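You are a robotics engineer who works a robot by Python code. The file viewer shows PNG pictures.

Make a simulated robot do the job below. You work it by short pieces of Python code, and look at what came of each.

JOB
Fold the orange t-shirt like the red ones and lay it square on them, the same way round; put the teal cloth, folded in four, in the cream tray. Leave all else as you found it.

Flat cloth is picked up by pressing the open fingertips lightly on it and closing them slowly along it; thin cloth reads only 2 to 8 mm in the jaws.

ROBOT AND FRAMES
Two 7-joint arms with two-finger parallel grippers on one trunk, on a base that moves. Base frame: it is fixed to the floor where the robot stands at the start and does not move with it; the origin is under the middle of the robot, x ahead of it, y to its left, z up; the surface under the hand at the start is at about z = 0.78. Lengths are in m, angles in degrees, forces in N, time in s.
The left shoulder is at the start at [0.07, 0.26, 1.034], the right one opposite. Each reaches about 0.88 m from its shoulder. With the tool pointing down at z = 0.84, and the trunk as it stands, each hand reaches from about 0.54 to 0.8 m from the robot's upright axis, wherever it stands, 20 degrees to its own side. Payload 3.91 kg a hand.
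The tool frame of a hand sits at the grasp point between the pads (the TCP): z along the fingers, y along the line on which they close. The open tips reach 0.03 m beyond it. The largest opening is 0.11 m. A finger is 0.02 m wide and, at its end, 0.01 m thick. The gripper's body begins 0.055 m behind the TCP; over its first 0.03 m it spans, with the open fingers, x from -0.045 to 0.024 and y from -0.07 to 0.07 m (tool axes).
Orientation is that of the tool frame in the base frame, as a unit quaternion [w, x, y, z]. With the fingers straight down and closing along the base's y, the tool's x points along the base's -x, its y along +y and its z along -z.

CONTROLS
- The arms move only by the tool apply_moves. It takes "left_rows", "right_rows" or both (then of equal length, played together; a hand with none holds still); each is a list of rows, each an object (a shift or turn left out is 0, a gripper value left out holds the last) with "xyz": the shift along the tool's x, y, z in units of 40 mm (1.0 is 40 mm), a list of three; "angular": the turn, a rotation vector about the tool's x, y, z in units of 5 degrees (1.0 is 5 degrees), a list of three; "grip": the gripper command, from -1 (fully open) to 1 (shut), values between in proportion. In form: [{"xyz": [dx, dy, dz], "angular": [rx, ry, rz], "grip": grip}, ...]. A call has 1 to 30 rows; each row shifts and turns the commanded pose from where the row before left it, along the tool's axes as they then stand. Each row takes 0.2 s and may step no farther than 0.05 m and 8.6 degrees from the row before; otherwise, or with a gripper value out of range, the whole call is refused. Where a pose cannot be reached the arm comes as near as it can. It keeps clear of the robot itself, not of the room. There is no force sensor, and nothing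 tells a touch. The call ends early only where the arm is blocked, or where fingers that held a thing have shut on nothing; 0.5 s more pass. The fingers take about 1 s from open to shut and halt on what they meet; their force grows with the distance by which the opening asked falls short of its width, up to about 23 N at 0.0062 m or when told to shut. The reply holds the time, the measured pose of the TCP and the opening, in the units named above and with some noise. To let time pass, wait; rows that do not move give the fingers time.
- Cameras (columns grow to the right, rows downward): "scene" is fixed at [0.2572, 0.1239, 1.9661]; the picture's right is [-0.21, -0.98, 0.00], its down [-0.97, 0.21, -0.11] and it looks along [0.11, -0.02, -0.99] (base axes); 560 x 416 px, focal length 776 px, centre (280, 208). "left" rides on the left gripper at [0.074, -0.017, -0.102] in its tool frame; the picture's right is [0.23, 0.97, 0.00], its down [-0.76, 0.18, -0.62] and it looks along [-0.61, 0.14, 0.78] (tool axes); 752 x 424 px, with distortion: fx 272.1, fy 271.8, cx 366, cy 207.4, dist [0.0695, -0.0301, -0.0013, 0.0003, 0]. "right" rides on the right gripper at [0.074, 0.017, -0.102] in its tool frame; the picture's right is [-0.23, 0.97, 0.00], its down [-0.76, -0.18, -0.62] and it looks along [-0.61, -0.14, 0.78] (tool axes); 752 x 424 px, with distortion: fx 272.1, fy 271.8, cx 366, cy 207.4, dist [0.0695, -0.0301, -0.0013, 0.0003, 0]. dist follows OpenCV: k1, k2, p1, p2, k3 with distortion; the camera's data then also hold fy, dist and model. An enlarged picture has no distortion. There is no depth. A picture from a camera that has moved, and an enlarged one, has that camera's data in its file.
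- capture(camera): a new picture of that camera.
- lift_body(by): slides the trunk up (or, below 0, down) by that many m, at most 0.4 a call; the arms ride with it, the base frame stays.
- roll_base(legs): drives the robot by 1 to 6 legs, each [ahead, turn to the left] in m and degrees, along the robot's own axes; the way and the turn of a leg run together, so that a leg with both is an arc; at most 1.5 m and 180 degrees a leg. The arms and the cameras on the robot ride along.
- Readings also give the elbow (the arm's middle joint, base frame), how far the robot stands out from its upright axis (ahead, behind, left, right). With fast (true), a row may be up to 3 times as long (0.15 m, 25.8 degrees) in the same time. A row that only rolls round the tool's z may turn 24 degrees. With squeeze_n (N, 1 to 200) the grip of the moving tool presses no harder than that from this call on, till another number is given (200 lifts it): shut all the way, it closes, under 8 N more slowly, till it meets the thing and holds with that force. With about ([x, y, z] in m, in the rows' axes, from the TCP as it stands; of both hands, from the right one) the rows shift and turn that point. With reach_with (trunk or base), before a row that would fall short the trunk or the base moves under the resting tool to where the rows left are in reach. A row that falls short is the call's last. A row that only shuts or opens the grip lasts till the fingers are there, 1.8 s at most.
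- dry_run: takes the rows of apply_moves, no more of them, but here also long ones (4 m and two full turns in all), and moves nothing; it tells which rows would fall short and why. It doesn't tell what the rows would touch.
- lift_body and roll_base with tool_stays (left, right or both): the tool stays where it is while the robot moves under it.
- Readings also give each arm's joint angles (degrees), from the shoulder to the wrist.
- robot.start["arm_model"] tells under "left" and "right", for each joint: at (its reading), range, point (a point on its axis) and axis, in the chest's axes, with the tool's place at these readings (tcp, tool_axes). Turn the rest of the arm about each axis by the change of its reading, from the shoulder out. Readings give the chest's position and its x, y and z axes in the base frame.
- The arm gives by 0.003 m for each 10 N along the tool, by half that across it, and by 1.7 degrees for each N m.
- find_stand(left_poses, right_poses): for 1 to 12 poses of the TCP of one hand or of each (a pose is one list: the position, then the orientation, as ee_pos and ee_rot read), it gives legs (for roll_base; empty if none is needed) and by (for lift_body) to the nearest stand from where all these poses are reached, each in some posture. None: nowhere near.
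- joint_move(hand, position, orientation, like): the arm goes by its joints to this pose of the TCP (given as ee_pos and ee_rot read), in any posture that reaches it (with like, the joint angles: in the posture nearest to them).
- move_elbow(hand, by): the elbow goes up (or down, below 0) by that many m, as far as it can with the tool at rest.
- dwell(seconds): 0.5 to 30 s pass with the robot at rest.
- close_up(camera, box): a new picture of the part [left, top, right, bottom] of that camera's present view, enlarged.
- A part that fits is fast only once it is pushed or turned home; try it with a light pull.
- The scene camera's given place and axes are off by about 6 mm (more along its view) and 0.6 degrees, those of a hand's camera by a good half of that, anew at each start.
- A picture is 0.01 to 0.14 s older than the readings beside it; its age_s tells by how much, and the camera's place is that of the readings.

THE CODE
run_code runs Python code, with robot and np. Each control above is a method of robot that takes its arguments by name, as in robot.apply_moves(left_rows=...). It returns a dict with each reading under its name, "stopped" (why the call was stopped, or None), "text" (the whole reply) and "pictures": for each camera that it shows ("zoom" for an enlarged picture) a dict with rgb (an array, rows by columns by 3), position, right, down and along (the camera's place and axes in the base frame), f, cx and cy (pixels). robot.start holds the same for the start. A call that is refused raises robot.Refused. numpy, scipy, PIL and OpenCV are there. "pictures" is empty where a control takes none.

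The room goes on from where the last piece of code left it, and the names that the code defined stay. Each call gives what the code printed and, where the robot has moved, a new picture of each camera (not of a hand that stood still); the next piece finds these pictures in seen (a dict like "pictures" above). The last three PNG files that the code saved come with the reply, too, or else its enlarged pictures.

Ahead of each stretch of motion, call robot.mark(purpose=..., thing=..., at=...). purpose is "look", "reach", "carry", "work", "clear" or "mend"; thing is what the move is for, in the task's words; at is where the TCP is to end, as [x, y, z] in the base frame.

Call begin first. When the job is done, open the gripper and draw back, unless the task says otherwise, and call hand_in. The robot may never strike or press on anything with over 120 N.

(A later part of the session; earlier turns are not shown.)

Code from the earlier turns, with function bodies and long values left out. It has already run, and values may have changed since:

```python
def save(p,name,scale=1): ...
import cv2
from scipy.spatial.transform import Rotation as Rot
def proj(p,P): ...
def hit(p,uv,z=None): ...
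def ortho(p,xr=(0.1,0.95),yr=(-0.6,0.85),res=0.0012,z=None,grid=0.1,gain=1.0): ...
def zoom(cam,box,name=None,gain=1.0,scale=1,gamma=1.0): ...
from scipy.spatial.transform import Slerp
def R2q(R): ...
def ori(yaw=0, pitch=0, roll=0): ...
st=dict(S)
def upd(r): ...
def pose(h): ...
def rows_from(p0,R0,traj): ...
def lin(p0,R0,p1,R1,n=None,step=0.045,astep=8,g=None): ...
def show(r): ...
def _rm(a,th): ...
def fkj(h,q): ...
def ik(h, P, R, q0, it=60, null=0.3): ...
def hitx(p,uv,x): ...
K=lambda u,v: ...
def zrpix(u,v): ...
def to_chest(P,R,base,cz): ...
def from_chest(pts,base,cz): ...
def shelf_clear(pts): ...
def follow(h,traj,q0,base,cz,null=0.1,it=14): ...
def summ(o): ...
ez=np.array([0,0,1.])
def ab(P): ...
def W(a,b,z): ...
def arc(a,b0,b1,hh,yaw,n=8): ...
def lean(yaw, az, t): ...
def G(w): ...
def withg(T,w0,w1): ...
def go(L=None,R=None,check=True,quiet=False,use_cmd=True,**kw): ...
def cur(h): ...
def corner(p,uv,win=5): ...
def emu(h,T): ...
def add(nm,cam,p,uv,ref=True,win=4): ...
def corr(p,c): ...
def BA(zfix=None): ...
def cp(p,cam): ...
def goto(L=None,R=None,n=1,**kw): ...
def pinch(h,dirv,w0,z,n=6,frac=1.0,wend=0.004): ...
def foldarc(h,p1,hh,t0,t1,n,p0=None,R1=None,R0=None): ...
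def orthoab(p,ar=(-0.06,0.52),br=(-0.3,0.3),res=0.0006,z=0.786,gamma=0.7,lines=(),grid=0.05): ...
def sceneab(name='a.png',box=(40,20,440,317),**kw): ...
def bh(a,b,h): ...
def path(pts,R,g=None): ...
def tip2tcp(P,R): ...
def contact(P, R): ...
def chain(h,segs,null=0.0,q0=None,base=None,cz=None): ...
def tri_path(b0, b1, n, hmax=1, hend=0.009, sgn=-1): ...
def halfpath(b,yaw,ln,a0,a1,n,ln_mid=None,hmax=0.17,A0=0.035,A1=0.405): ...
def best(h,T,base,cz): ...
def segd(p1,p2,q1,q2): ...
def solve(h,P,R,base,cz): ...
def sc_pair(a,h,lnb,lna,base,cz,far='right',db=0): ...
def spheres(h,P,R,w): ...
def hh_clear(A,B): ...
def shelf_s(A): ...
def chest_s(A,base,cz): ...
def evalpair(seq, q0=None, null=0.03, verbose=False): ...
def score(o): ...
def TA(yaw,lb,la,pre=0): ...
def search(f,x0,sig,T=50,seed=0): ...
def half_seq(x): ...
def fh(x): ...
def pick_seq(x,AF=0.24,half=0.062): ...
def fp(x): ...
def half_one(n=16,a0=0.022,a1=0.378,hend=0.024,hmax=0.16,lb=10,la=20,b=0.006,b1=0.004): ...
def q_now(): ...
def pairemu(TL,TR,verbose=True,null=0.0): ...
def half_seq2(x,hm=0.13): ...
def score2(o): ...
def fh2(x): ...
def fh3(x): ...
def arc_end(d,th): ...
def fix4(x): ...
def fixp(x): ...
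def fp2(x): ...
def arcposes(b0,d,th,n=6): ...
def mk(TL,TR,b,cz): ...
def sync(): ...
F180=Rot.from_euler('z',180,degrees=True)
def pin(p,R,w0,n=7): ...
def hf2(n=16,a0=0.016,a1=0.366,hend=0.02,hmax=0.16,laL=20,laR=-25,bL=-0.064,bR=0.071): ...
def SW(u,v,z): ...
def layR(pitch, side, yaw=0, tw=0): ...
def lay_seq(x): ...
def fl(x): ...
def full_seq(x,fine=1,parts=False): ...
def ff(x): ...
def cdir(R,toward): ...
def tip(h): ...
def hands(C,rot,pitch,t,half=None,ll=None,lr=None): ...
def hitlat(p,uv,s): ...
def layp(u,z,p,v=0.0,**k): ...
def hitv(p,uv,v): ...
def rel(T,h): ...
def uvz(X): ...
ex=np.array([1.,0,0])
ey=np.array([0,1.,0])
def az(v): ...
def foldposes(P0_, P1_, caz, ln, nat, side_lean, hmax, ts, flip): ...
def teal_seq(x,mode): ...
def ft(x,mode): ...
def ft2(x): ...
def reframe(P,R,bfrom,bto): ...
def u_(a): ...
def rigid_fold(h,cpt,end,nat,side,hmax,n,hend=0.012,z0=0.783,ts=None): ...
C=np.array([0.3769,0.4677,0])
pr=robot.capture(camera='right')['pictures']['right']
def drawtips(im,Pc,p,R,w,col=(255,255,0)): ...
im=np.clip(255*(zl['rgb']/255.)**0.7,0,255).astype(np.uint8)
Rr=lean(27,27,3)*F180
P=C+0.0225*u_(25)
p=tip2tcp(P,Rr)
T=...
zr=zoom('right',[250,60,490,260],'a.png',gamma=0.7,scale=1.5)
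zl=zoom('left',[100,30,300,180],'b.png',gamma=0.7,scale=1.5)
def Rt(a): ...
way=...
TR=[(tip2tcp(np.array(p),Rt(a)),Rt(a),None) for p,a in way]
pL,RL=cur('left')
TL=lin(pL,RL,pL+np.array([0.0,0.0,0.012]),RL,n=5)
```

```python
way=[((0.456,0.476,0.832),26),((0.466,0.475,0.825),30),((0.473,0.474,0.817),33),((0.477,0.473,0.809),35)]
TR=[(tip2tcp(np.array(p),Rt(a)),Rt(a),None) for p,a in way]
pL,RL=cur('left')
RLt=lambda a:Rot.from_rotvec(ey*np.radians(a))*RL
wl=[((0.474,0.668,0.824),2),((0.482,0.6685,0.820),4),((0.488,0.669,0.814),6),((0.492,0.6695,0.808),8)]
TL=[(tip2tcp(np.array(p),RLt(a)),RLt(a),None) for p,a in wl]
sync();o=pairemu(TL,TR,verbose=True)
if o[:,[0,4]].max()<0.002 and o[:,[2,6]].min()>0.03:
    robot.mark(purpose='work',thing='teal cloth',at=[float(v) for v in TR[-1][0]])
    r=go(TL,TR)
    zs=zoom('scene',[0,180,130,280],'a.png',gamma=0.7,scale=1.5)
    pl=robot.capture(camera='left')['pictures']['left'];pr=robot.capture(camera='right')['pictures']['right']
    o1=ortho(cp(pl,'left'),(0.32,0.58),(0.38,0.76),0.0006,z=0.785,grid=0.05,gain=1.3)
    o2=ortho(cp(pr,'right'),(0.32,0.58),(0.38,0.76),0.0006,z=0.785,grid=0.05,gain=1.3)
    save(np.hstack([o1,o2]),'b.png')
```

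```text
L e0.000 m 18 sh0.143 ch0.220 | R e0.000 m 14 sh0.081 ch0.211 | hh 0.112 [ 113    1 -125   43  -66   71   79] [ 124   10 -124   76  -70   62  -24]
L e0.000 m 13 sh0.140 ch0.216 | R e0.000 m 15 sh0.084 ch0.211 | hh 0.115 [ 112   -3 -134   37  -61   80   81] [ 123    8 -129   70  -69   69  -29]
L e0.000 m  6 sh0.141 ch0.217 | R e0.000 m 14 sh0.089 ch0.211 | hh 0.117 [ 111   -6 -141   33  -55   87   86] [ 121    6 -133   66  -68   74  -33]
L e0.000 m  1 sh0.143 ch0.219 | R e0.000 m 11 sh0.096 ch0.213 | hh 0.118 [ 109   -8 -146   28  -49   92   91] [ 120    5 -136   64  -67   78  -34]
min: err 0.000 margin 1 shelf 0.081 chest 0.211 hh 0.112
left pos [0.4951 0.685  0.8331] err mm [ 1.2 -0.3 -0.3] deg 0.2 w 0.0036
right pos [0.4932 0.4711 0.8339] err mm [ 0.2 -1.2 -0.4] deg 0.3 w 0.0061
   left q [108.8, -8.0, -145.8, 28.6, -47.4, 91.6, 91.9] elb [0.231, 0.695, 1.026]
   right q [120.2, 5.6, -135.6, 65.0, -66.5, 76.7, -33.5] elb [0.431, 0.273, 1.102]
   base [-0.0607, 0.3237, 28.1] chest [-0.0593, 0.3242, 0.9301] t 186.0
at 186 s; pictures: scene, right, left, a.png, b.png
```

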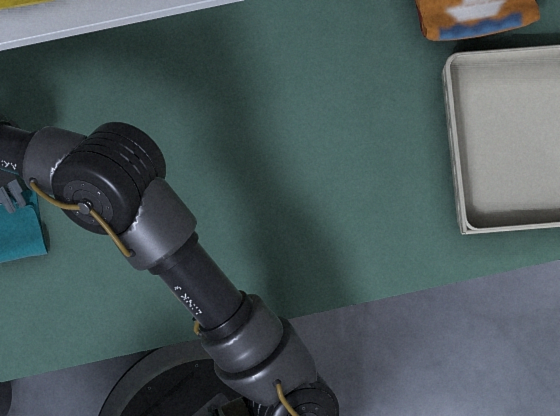

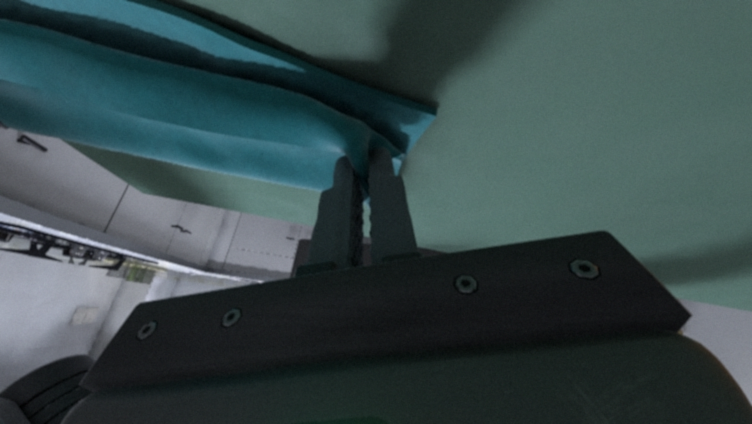

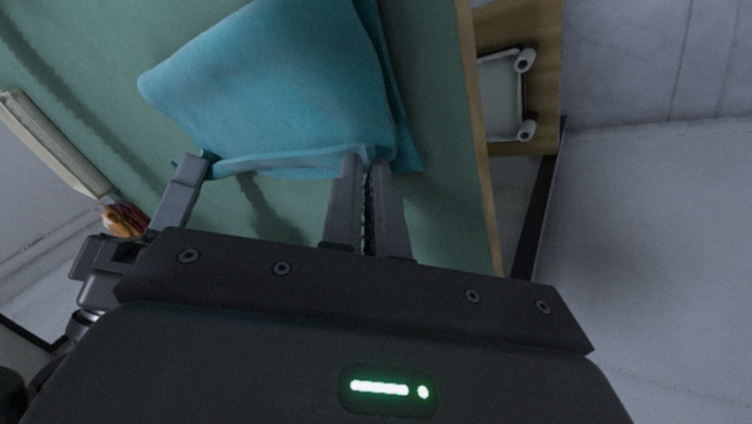

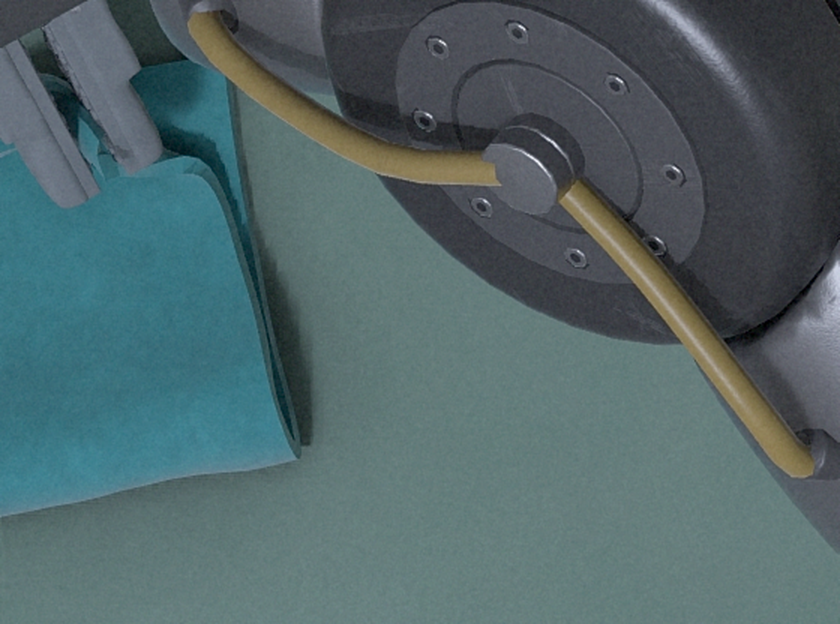

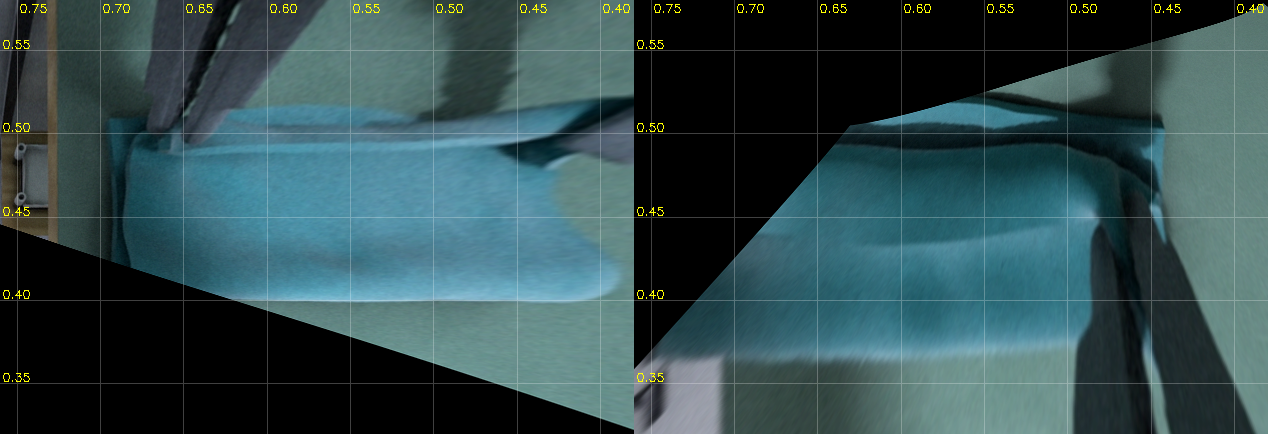

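```python
print(st['t'],tip('left'),tip('right'))
zl=zoom('left',[130,60,290,200],'a.png',gamma=0.7,scale=1.5)
zl2=zoom('left',[290,90,450,210],'b.png',gamma=0.7,scale=1.5)
zs=zoom('scene',[0,180,110,270],'c.png',gamma=0.7,scale=2)
```

```text
186.0 [0.492  0.6695 0.808 ] [0.477 0.473 0.809]
at 186 s; pictures: a.png, b.png, c.png
```

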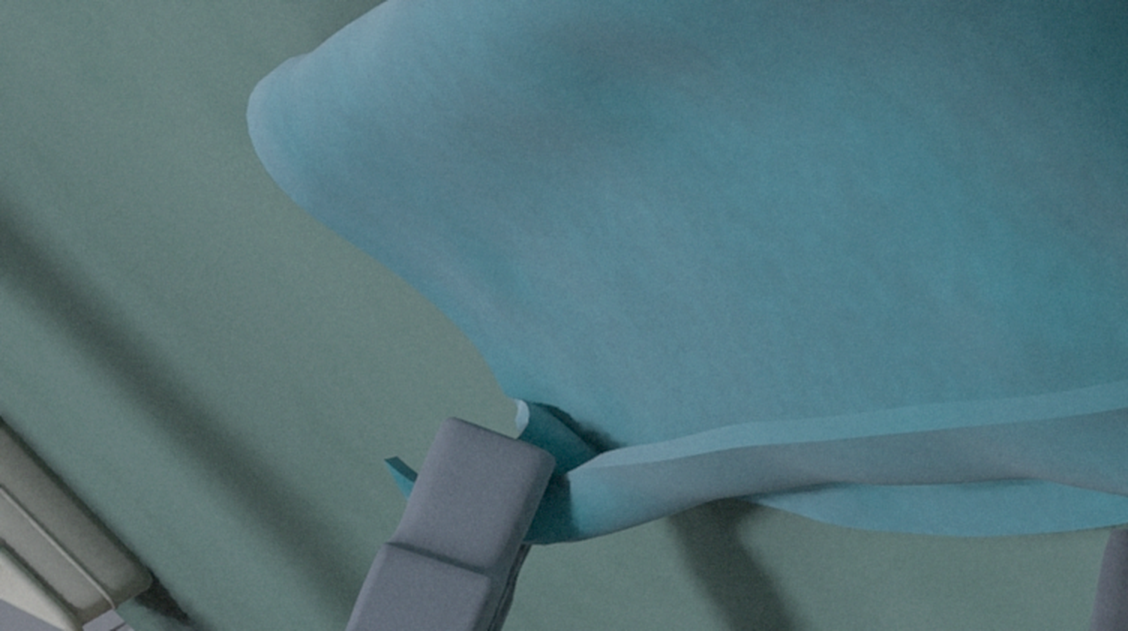

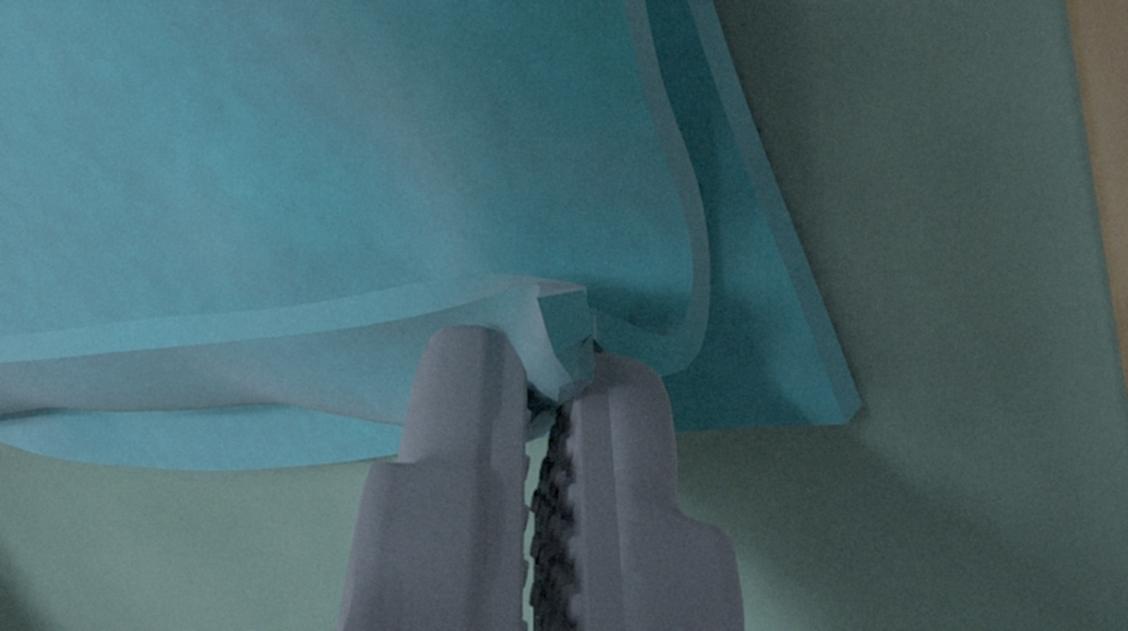

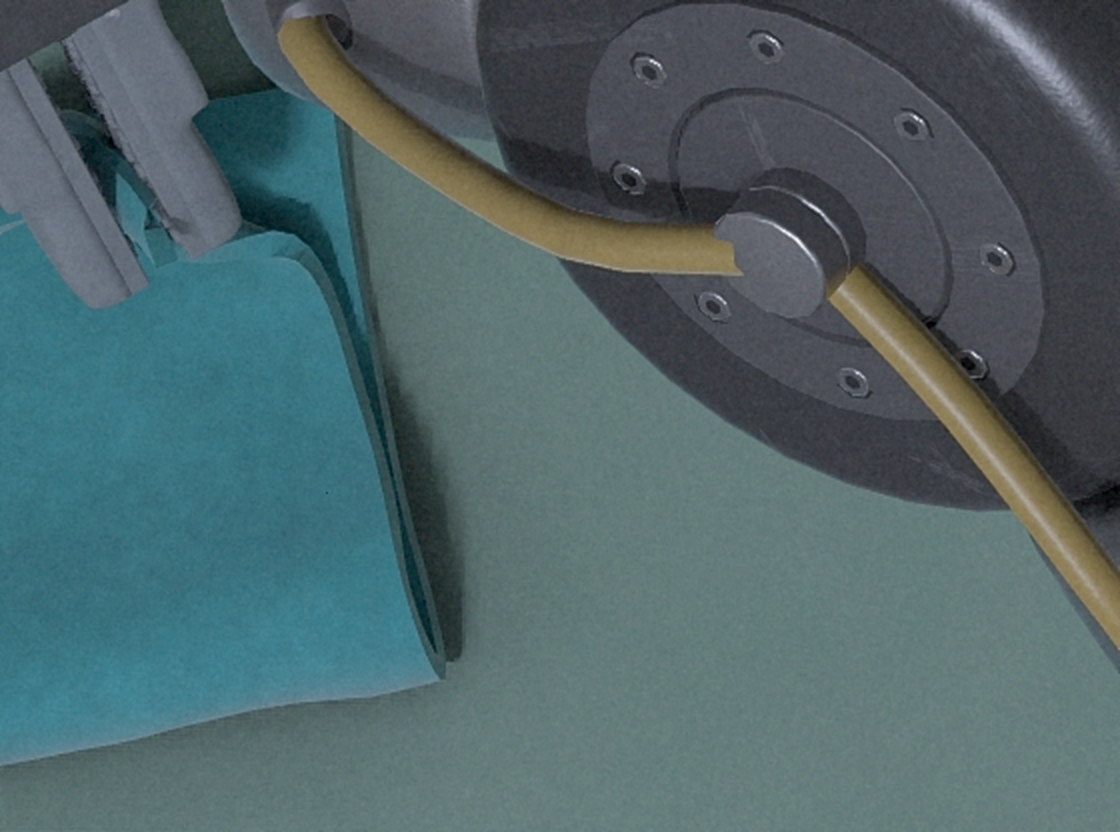

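```python
pL,RL=cur('left');pR,RR=cur('right')
tL=tip('left');tR=tip('right')
TL=[(pL+ez*0.001,RL,G(0.018)),(pL+ez*0.003,RL,G(0.034))];TR=[(pR+ez*0.001,RR,G(0.02)),(pR+ez*0.003,RR,G(0.04))]
for i,(dx,dz) in enumerate([(0.005,0.006),(0.014,0.016),(0.022,0.032),(0.024,0.05),(0.02,0.068)]):
    a=-[0,2,6,12,18][i]
    R1=Rot.from_rotvec(ey*np.radians(a))*RL;R2=Rot.from_rotvec(ey*np.radians(a))*RR
    TL.append((tip2tcp(tL+np.array([dx*0.8,dz*0.15,dz]),R1),R1,G(0.045)))
    TR.append((tip2tcp(tR+np.array([dx,dz*0.1,dz]),R2),R2,G(0.05)))
sync();o=pairemu(TL,TR,verbose=True)
if o[:,[0,4]].max()<0.002 and o[:,[2,6]].min()>0.02:
    robot.mark(purpose='clear',thing='teal cloth',at=[float(v) for v in TR[-1][0]])
    r=go(TL,TR)
    zs=zoom('scene',[0,170,130,280],'a.png',gamma=0.7,scale=1.5)
    pl=robot.capture(camera='left')['pictures']['left'];pr=robot.capture(camera='right')['pictures']['right']
    o1=ortho(cp(pl,'left'),(0.32,0.58),(0.38,0.76),0.0006,z=0.787,grid=0.05,gain=1.3)
    o2=ortho(cp(pr,'right'),(0.32,0.58),(0.38,0.76),0.0006,z=0.787,grid=0.05,gain=1.3)
    save(np.hstack([o1,o2]),'b.png')
```

```text
L e0.000 m  1 sh0.142 ch0.219 | R e0.000 m 10 sh0.095 ch0.212 | hh 0.118 [ 109   -8 -146   29  -48   92   92] [ 120    5 -137   64  -66   78  -34]
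L e0.000 m  1 sh0.140 ch0.218 | R e0.000 m 10 sh0.094 ch0.212 | hh 0.118 [ 109   -8 -146   29  -47   92   92] [ 121    5 -137   64  -66   78  -34]
L e0.000 m  0 sh0.136 ch0.219 | R e0.000 m  8 sh0.092 ch0.209 | hh 0.119 [ 109   -8 -147   27  -44   94   95] [ 121    3 -139   63  -65   81  -35]
L e0.000 m  0 sh0.126 ch0.218 | R e0.000 m  5 sh0.083 ch0.204 | hh 0.120 [ 109   -8 -147   25  -43   94   95] [ 122    2 -142   61  -64   82  -35]
L e0.000 m  3 sh0.113 ch0.216 | R e0.000 m  4 sh0.071 ch0.197 | hh 0.121 [ 111   -7 -144   26  -46   90   92] [ 125    1 -143   61  -64   81  -35]
L e0.000 m 13 sh0.107 ch0.213 | R e0.000 m  8 sh0.054 ch0.191 | hh 0.122 [ 113   -4 -134   31  -56   81   82] [ 128    2 -139   63  -67   74  -34]
L e0.000 m 16 sh0.108 ch0.215 | R e0.000 m 14 sh0.039 ch0.187 | hh 0.123 [ 115    1 -120   35  -68   67   72] [ 131    3 -133   67  -70   67  -32]
min: err 0.000 margin 0 shelf 0.039 chest 0.187 hh 0.118
left pos [0.5027 0.6948 0.9008] err mm [ 0.7 -0.7 -0. ] deg 0.1 w 0.0445
right pos [0.5043 0.4785 0.9054] err mm [-0.1 -0.6 -0.7] deg 0.2 w 0.0498
   left q [117.1, 5.6, -122.2, 47.0, -51.5, 65.5, 87.8] elb [0.18, 0.758, 1.0891]
   right q [130.9, 3.9, -133.5, 68.4, -68.8, 66.2, -30.2] elb [0.392, 0.266, 1.162]
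   base [-0.0607, 0.3237, 28.1] chest [-0.059, 0.3242, 0.9304] t 189.1
at 189 s; pictures: scene, right, left, a.png, b.png
```

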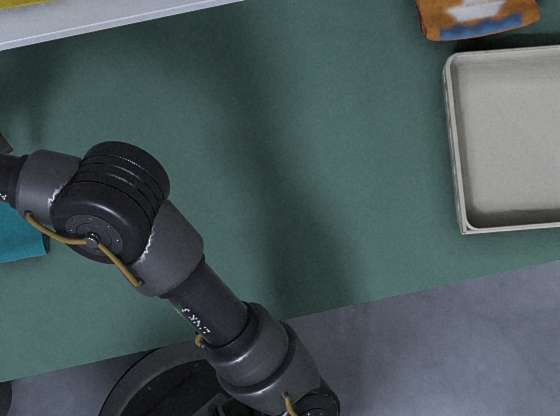

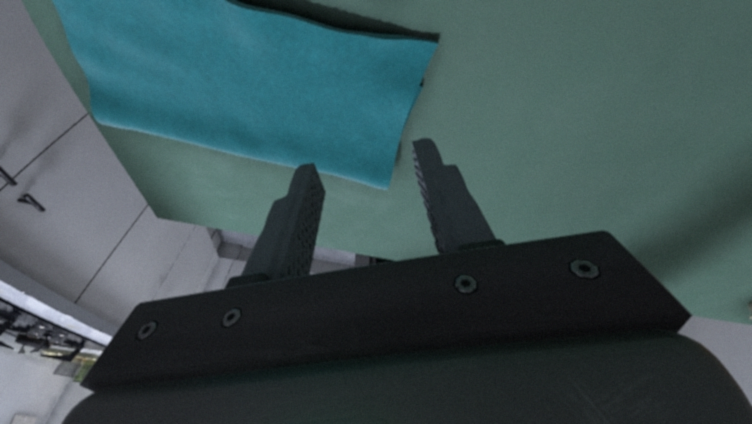

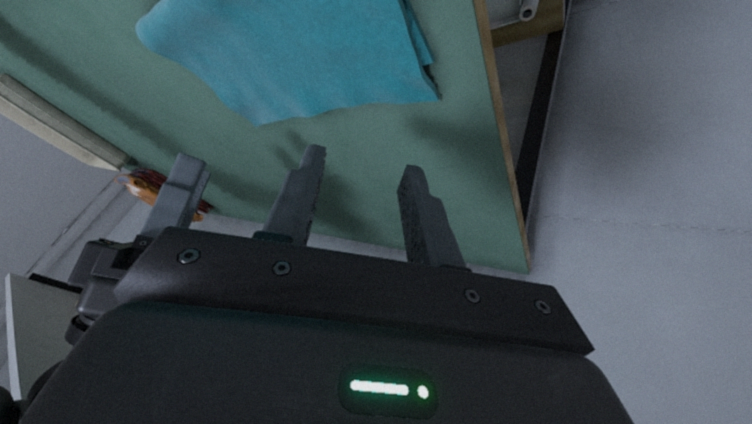

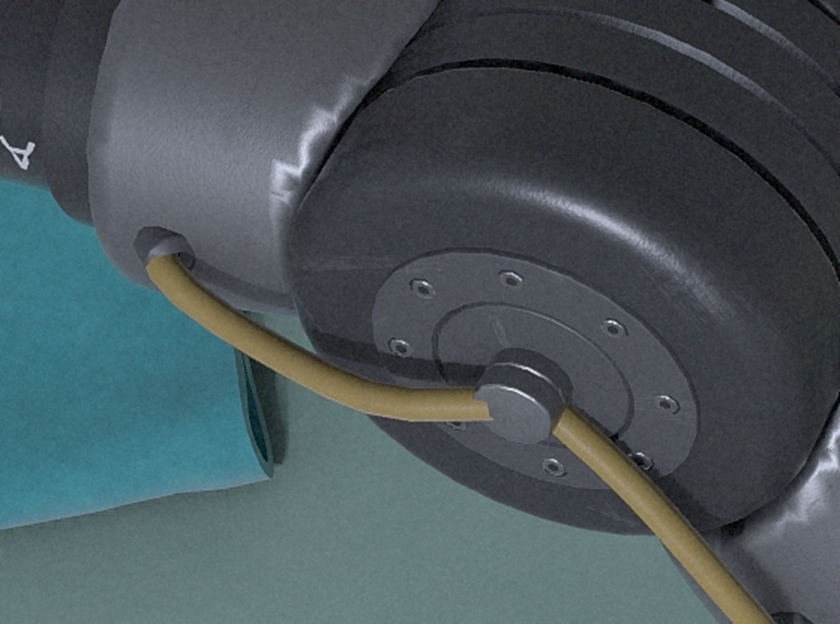

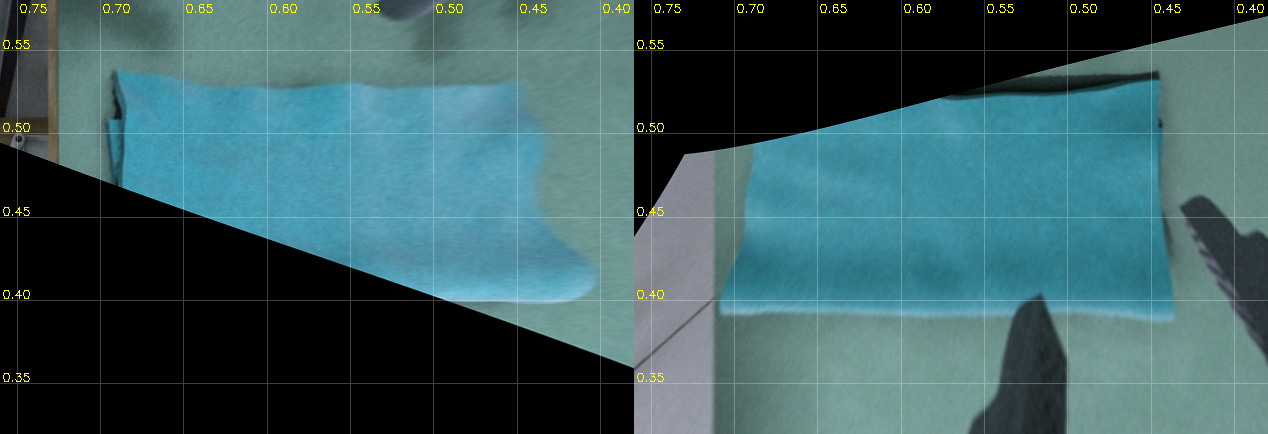

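```python
zl=zoom('left',[340,0,480,120],'a.png',gamma=0.7,scale=1.5)
zr=zoom('right',[330,10,500,200],'b.png',gamma=0.7,scale=1.5)
RLv=ori(-38);RRv=lean(22,22,0)*F180
def path(h,tp1,R1,n,bump=0.0,g=None,ease=False):
    t0=tip(h);R0=cur(h)[1];sl=Slerp([0,1],Rot.concatenate([R0,R1]));T=[]
    for s in np.linspace(0,1,n+1)[1:]:
        T.append((tip2tcp(t0+(np.array(tp1)-t0)*s+ez*bump*np.sin(np.pi*s),sl(s)),sl(s),g))
    return T
dL=np.array([0.462,0.642,0.785]);dR=np.array([0.460,0.497,0.785])
TL=path('left',dL+ez*0.02,RLv,5,g=G(0.03))+[(tip2tcp(dL+ez*0.005,RLv),RLv,None),(tip2tcp(dL,RLv),RLv,None)]
TR=path('right',dR+ez*0.02,RRv,5,g=G(0.04))+[(tip2tcp(dR+ez*0.005,RRv),RRv,None),(tip2tcp(dR,RRv),RRv,None)]
DL=[(tip2tcp(dL-ex*0.004*i,RLv),RLv,None) for i in(1,2,3)];DR=[(tip2tcp(dR-ex*0.004*i,RRv),RRv,None) for i in(1,2,3)]
sync();o=pairemu(TL+DL,TR+DR)
print([np.degrees((cur(h)[1].inv()*R).magnitude()) for h,R in(('left',RLv),('right',RRv))])
```

```text
L e0.000 m 23 sh0.109 ch0.211 | R e0.000 m 14 sh0.055 ch0.193 | hh 0.098 [ 119    4 -124   51  -54   61   88] [ 130    6 -128   73  -70   58  -25]
L e0.000 m 22 sh0.112 ch0.203 | R e0.000 m 14 sh0.074 ch0.197 | hh 0.073 [ 120    2 -125   55  -57   57   89] [ 129    7 -123   78  -70   51  -19]
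L e0.000 m 20 sh0.118 ch0.195 | R e0.000 m 15 sh0.091 ch0.200 | hh 0.048 [ 122   -1 -127   58  -60   54   91] [ 128    8 -121   82  -69   46  -14]
L e0.000 m 18 sh0.125 ch0.188 | R e0.000 m 15 sh0.096 ch0.202 | hh 0.023 [ 122   -5 -128   60  -62   52   92] [ 127    8 -119   86  -69   40   -8]
L e0.000 m 14 sh0.135 ch0.182 | R e0.000 m 16 sh0.095 ch0.202 | hh -0.002 [ 123   -9 -130   61  -65   50   94] [ 126    8 -117   90  -68   35   -3]
L e0.000 m 15 sh0.148 ch0.186 | R e0.000 m 17 sh0.093 ch0.206 | hh -0.002 [ 122   -8 -130   63  -64   47   95] [ 124    8 -118   91  -67   34   -2]
L e0.000 m 15 sh0.152 ch0.187 | R e0.000 m 17 sh0.092 ch0.207 | hh -0.002 [ 121   -8 -129   63  -64   47   95] [ 124    8 -118   91  -67   33   -2]
L e0.000 m 16 sh0.154 ch0.187 | R e0.000 m 17 sh0.092 ch0.207 | hh -0.002 [ 121   -7 -129   65  -64   46   96] [ 124    8 -117   92  -67   33   -1]
L e0.000 m 17 sh0.156 ch0.188 | R e0.000 m 17 sh0.092 ch0.207 | hh -0.002 [ 122   -6 -128   66  -64   45   96] [ 124    8 -117   93  -67   33   -1]
L e0.000 m 17 sh0.158 ch0.188 | R e0.000 m 17 sh0.092 ch0.207 | hh -0.002 [ 122   -6 -127   68  -64   44   97] [ 124    8 -116   94  -67   32    0]
min: err 0.000 margin 14 shelf 0.055 chest 0.182 hh -0.002
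[np.float64(34.25288777503831), np.float64(15.164233133085991)]
at 189 s; pictures: a.png, b.png
```

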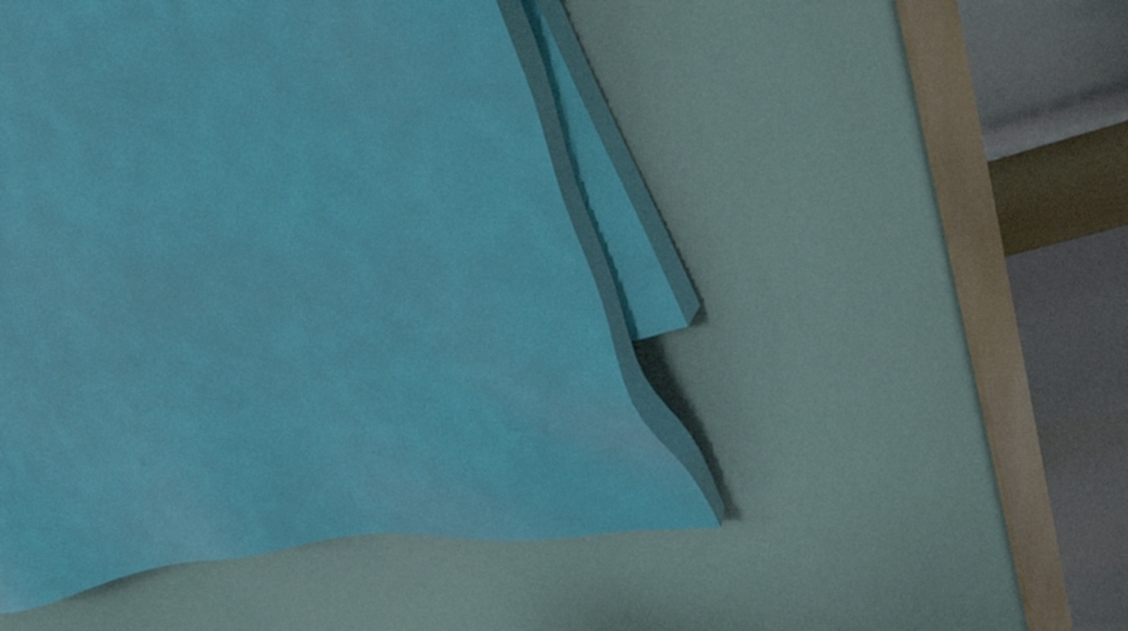

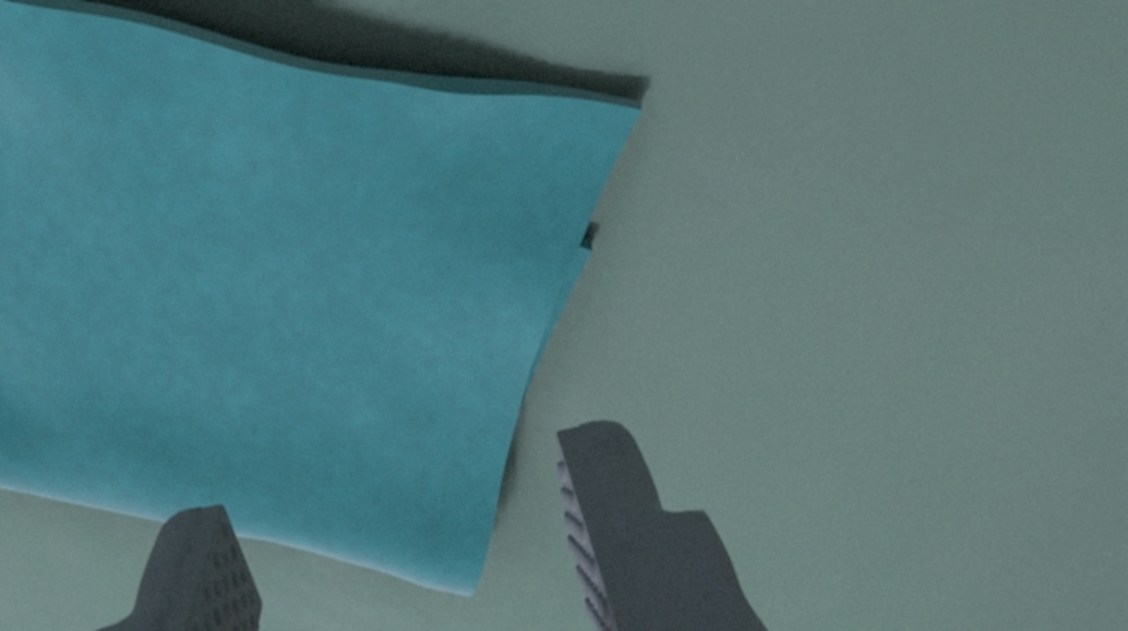

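```python
RLv=lean(-40,-40,18);RRv=lean(27,27,4)*F180
dL=np.array([0.462,0.655,0.7848]);dR=np.array([0.460,0.486,0.7848])
cL=contact(dL,RLv);cR=contact(dR,RRv)
tcp2tip=lambda p,R:p+0.03*R.apply([0,0,1])
TL=path('left',tcp2tip(cL,RLv)+ez*0.02,RLv,4,g=G(0.03))+[(cL+ez*0.005,RLv,None),(cL,RLv,None)]
TR=path('right',tcp2tip(cR,RRv)+ez*0.02,RRv,4,g=G(0.04))+[(cR+ez*0.005,RRv,None),(cR,RRv,None)]
DL=[(cL-ex*0.004*i,RLv,None) for i in(1,2,3)];DR=[(cR-ex*0.004*i,RRv,None) for i in(1,2,3)]
sync();o=pairemu(TL+DL,TR+DR)
if o[:,[0,4]].max()<0.002 and o[:,[2,6]].min()>0.02 and o[:,8].min()>0.025:
    robot.mark(purpose='mend',thing='teal cloth',at=[float(v) for v in DR[-1][0]])
    r=go(TL+DL,TR+DR)
    pl=robot.capture(camera='left')['pictures']['left'];pr=robot.capture(camera='right')['pictures']['right']
    o1=ortho(cp(pl,'left'),(0.32,0.58),(0.38,0.76),0.0006,z=0.787,grid=0.05,gain=1.3)
    o2=ortho(cp(pr,'right'),(0.32,0.58),(0.38,0.76),0.0006,z=0.787,grid=0.05,gain=1.3)
    save(np.hstack([o1,o2]),'b.png')
```

```text
L e0.000 m 29 sh0.122 ch0.221 | R e0.000 m 14 sh0.059 ch0.195 | hh 0.103 [ 118    8 -117   56  -55   55   88] [ 130    7 -126   75  -70   55  -24]
L e0.000 m 27 sh0.137 ch0.223 | R e0.000 m 15 sh0.083 ch0.201 | hh 0.083 [ 118   10 -114   64  -57   45   91] [ 129    9 -121   82  -69   46  -18]
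L e0.000 m 26 sh0.153 ch0.223 | R e0.000 m 16 sh0.093 ch0.204 | hh 0.062 [ 118   10 -113   71  -58   37   94] [ 128   10 -119   89  -68   38  -12]
L e0.000 m 25 sh0.170 ch0.222 | R e0.000 m 17 sh0.092 ch0.205 | hh 0.042 [ 118   10 -113   78  -59   30   98] [ 127   10 -117   94  -67   31   -6]
L e0.000 m 26 sh0.181 ch0.226 | R e0.000 m 18 sh0.089 ch0.209 | hh 0.042 [ 117   10 -113   79  -58   28   98] [ 125   10 -118   95  -66   29   -5]
L e0.000 m 26 sh0.185 ch0.227 | R e0.000 m 18 sh0.088 ch0.210 | hh 0.042 [ 116   10 -113   79  -58   28   98] [ 125   10 -118   96  -66   28   -5]
L e0.000 m 26 sh0.188 ch0.228 | R e0.000 m 18 sh0.088 ch0.209 | hh 0.042 [ 117   11 -112   80  -58   27   99] [ 125   10 -117   96  -66   28   -4]
L e0.000 m 26 sh0.190 ch0.229 | R e0.000 m 18 sh0.088 ch0.209 | hh 0.042 [ 117   12 -112   81  -58   27   99] [ 125   10 -117   97  -66   28   -3]
L e0.000 m 26 sh0.193 ch0.230 | R e0.000 m 18 sh0.088 ch0.209 | hh 0.042 [ 117   12 -112   83  -58   26  100] [ 125   10 -117   98  -66   28   -3]
min: err 0.000 margin 14 shelf 0.059 chest 0.195 hh 0.042
left pos [0.4511 0.6539 0.8177] err mm [ 1.6 -1.6  1.6] deg 0.3 w 0.0304
right pos [0.4559 0.4882 0.8166] err mm [ 1.8 -0.9  1.2] deg 0.3 w 0.0399
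   left q [116.9, 12.0, -111.7, 82.4, -57.9, 26.2, 99.7] elb [0.157, 0.791, 1.09]
   right q [125.3, 10.4, -116.8, 97.9, -65.2, 27.5, -2.6] elb [0.423, 0.24, 1.137]
   base [-0.0606, 0.3237, 28.1] chest [-0.059, 0.3239, 0.9304] t 191.3
at 191 s; pictures: scene, right, left, b.png
```

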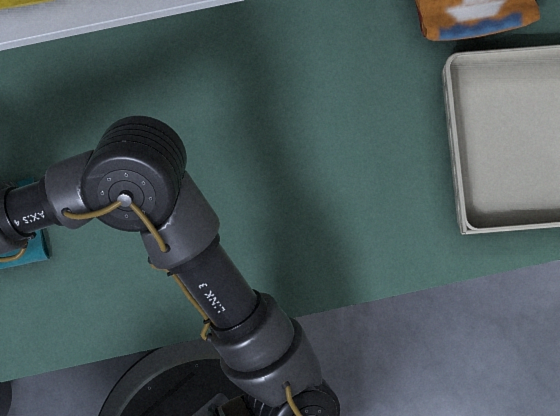

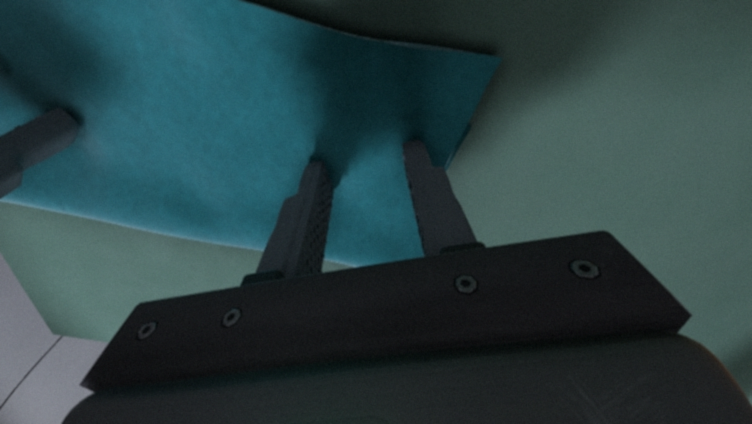

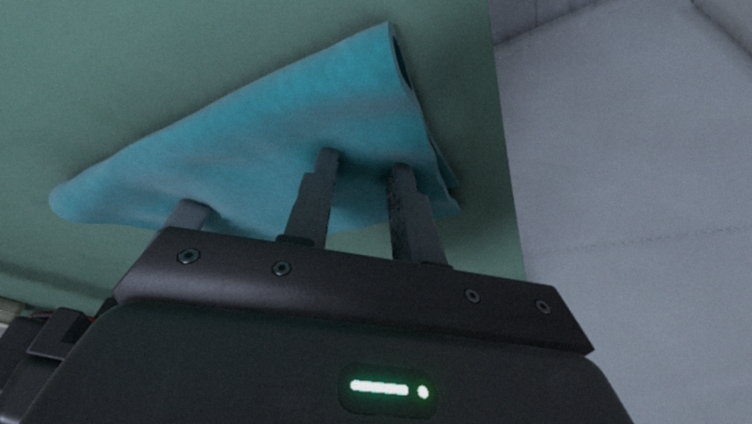

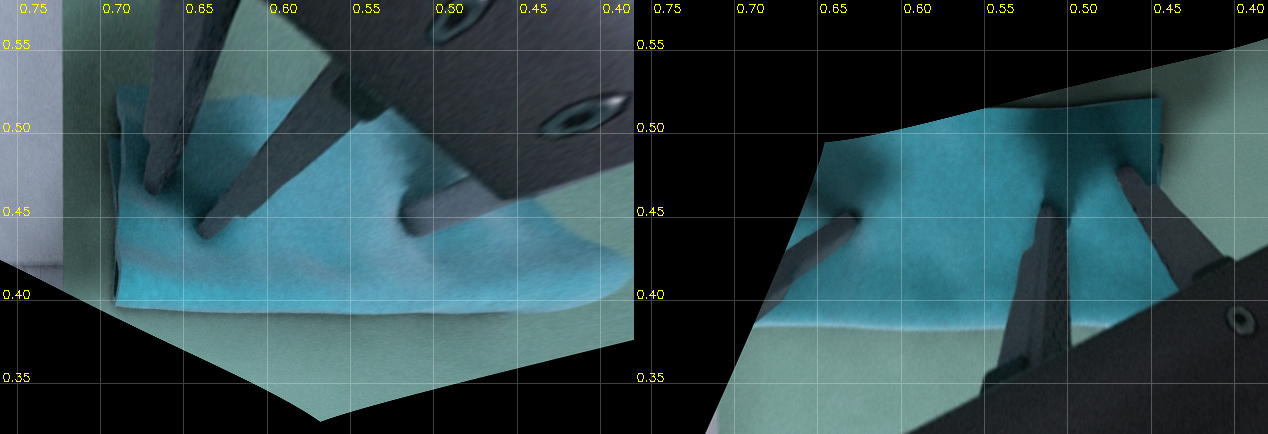

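```python
zl=zoom('left',[390,130,500,230],'a.png',gamma=0.6,scale=1.5)
zr=zoom('right',[410,40,530,170],'b.png',gamma=0.6,scale=1.5)
```

```text
at 191 s; pictures: a.png, b.png
```

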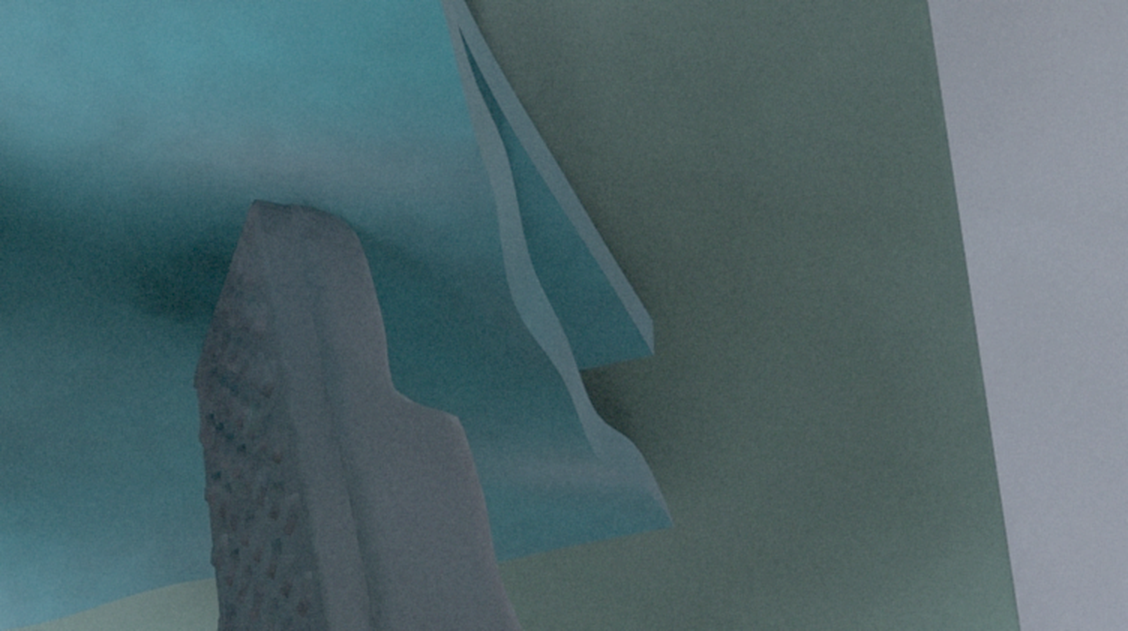

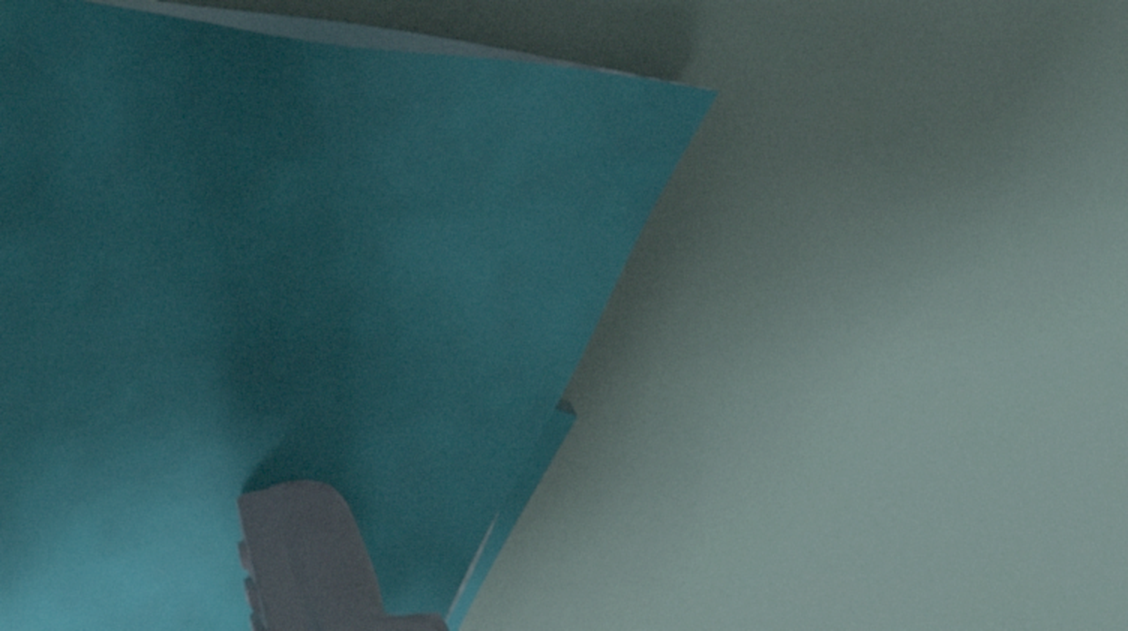

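```python
A=cp(zl,'left');B=cp(zr,'right')
print('L bottom',hit(A,(653/1.5,353/1.5),0.784),'L top',hit(A,(671/1.5,526/1.5),0.785))
print('R bottom',hit(B,(576/1.5,413/1.5),0.784),'R top',hit(B,(717/1.5,92/1.5),0.787))
```

```text
L bottom [0.50174191 0.69449521 0.784     ] L top [0.53274696 0.68983866 0.785     ]
R bottom [0.49232365 0.44082917 0.784     ] R top [0.52158067 0.44279709 0.787     ]
at 191 s; pictures: none, as the robot has not moved
```

```python
RLw=lean(-22,-22,12);RRw=lean(14,14,4)*F180
dL=np.array([0.411,0.657,0.7885]);dR=np.array([0.405,0.484,0.7885])
cL=contact(dL,RLw);cR=contact(dR,RRw)
pL,RL=cur('left');pR,RR=cur('right')
def hop(h,c1,R1,zs,ss,g):
    p0,R0=cur(h);sl=Slerp([0,1],Rot.concatenate([R0,R1]));T=[]
    for z,s in zip(zs,ss):
        T.append((p0+(c1-p0)*s+ez*z,sl(s),g))
    return T
zs_=[0.012,0.019,0.019,0.013,0.004,0];ss=[0.03,0.35,0.7,0.97,1,1]
TL=hop('left',cL,RLw,zs_,ss,G(0.03));TR=hop('right',cR,RRw,zs_,ss,G(0.035))
DL=[(cL-ex*0.0045*i,RLw,None) for i in(1,2,3)];DR=[(cR-ex*0.0045*i,RRw,None) for i in(1,2,3)]
sync();o=pairemu(TL+DL,TR+DR)
if o[:,[0,4]].max()<0.002 and o[:,[2,6]].min()>0.02 and o[:,8].min()>0.015:
    robot.mark(purpose='mend',thing='teal cloth',at=[float(v) for v in DR[-1][0]])
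    r=go(TL+DL,TR+DR)
    pl=robot.capture(camera='left')['pictures']['left'];pr=robot.capture(camera='right')['pictures']['right']
    o1=ortho(cp(pl,'left'),(0.32,0.58),(0.38,0.76),0.0006,z=0.785,grid=0.05,gain=1.3)
    o2=ortho(cp(pr,'right'),(0.32,0.58),(0.38,0.76),0.0006,z=0.785,grid=0.05,gain=1.3)
    save(np.hstack([o1,o2]),'b.png')
```

```text
L e0.000 m 25 sh0.185 ch0.227 | R e0.000 m 18 sh0.091 ch0.206 | hh 0.042 [ 118   12 -111   82  -59   27  100] [ 126   10 -116   97  -66   29   -2]
L e0.000 m 22 sh0.184 ch0.225 | R e0.000 m 17 sh0.094 ch0.204 | hh 0.034 [ 119   12 -110   84  -62   27  106] [ 127   10 -115   99  -67   29    4]
L e0.000 m 19 sh0.189 ch0.223 | R e0.000 m 16 sh0.095 ch0.203 | hh 0.027 [ 120   12 -110   87  -65   25  114] [ 127   10 -113  102  -68   29   11]
L e0.000 m 18 sh0.197 ch0.223 | R e0.000 m 16 sh0.094 ch0.203 | hh 0.022 [ 120   13 -109   89  -66   24  120] [ 127   10 -111  104  -68   28   17]
L e0.000 m 18 sh0.203 ch0.225 | R e0.000 m 16 sh0.092 ch0.205 | hh 0.022 [ 119   13 -109   90  -66   23  120] [ 126   10 -111  104  -68   27   18]
L e0.000 m 18 sh0.206 ch0.226 | R e0.000 m 16 sh0.092 ch0.205 | hh 0.022 [ 119   13 -109   90  -66   22  121] [ 126   10 -112  105  -68   26   18]
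L e0.000 m 18 sh0.209 ch0.227 | R e0.000 m 16 sh0.092 ch0.205 | hh 0.022 [ 119   13 -109   91  -66   22  121] [ 126    9 -111  105  -68   26   19]
L e0.000 m 18 sh0.213 ch0.228 | R e0.000 m 16 sh0.093 ch0.204 | hh 0.022 [ 119   14 -109   93  -66   22  122] [ 126    9 -111  106  -68   26   20]
L e0.000 m 18 sh0.216 ch0.229 | R e0.000 m 16 sh0.093 ch0.204 | hh 0.022 [ 119   14 -109   94  -66   21  123] [ 126    9 -110  107  -68   26   21]
min: err 0.000 margin 16 shelf 0.091 chest 0.203 hh 0.022
left pos [0.4002 0.655  0.8199] err mm [ 0.3 -1.   0.2] deg 0.1 w 0.0294
right pos [0.3982 0.4851 0.8187] err mm [ 0.  -0.6 -0.4] deg 0.2 w 0.0349
   left q [118.6, 14.4, -107.4, 93.7, -67.1, 20.9, 122.3] elb [0.143, 0.801, 1.101]
   right q [125.4, 9.4, -109.8, 107.0, -68.2, 25.6, 20.8] elb [0.418, 0.246, 1.141]
   base [-0.0606, 0.3237, 28.1] chest [-0.0589, 0.3241, 0.9304] t 193.6
at 194 s; pictures: scene, right, left, b.png
```

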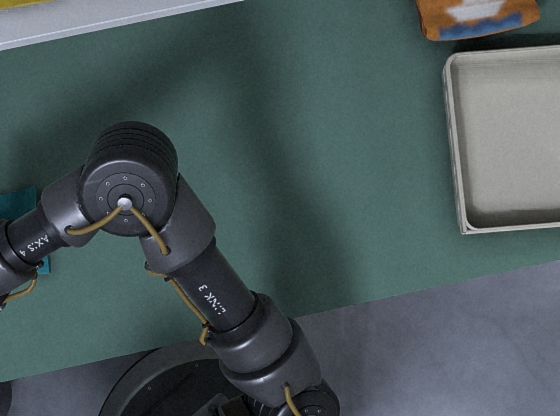

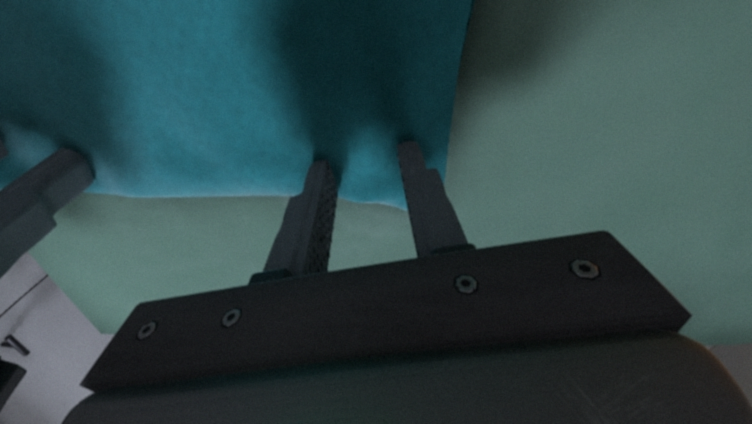

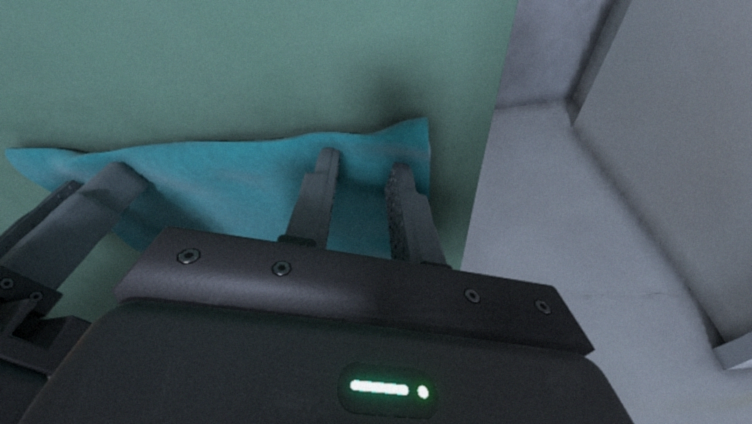

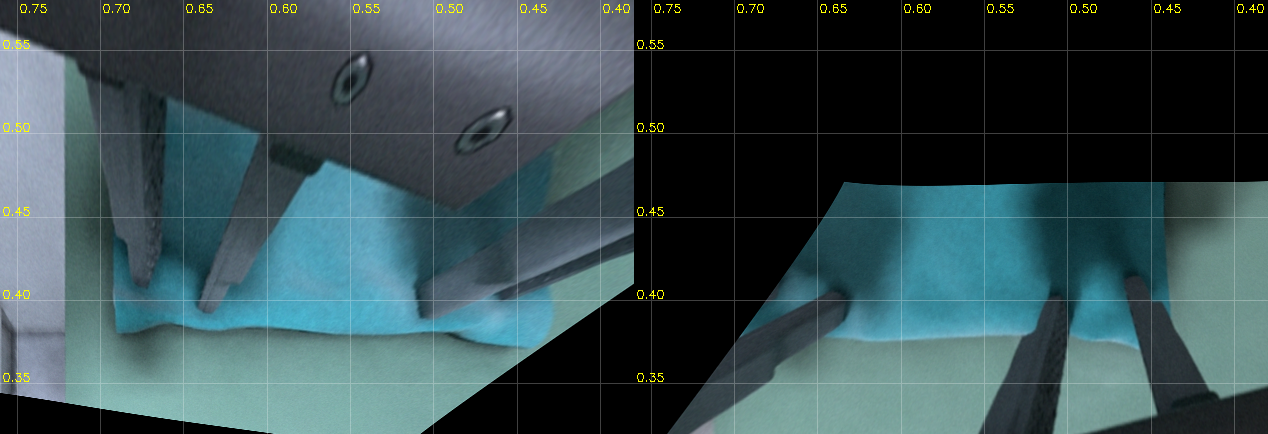

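```python
zs=zoom('scene',[0,175,64,223],'a.png',gamma=0.6,scale=2)
zl=zoom('left',[380,100,480,220],'b.png',gamma=0.6,scale=1.5)
```

```text
at 194 s; pictures: a.png, b.png
```

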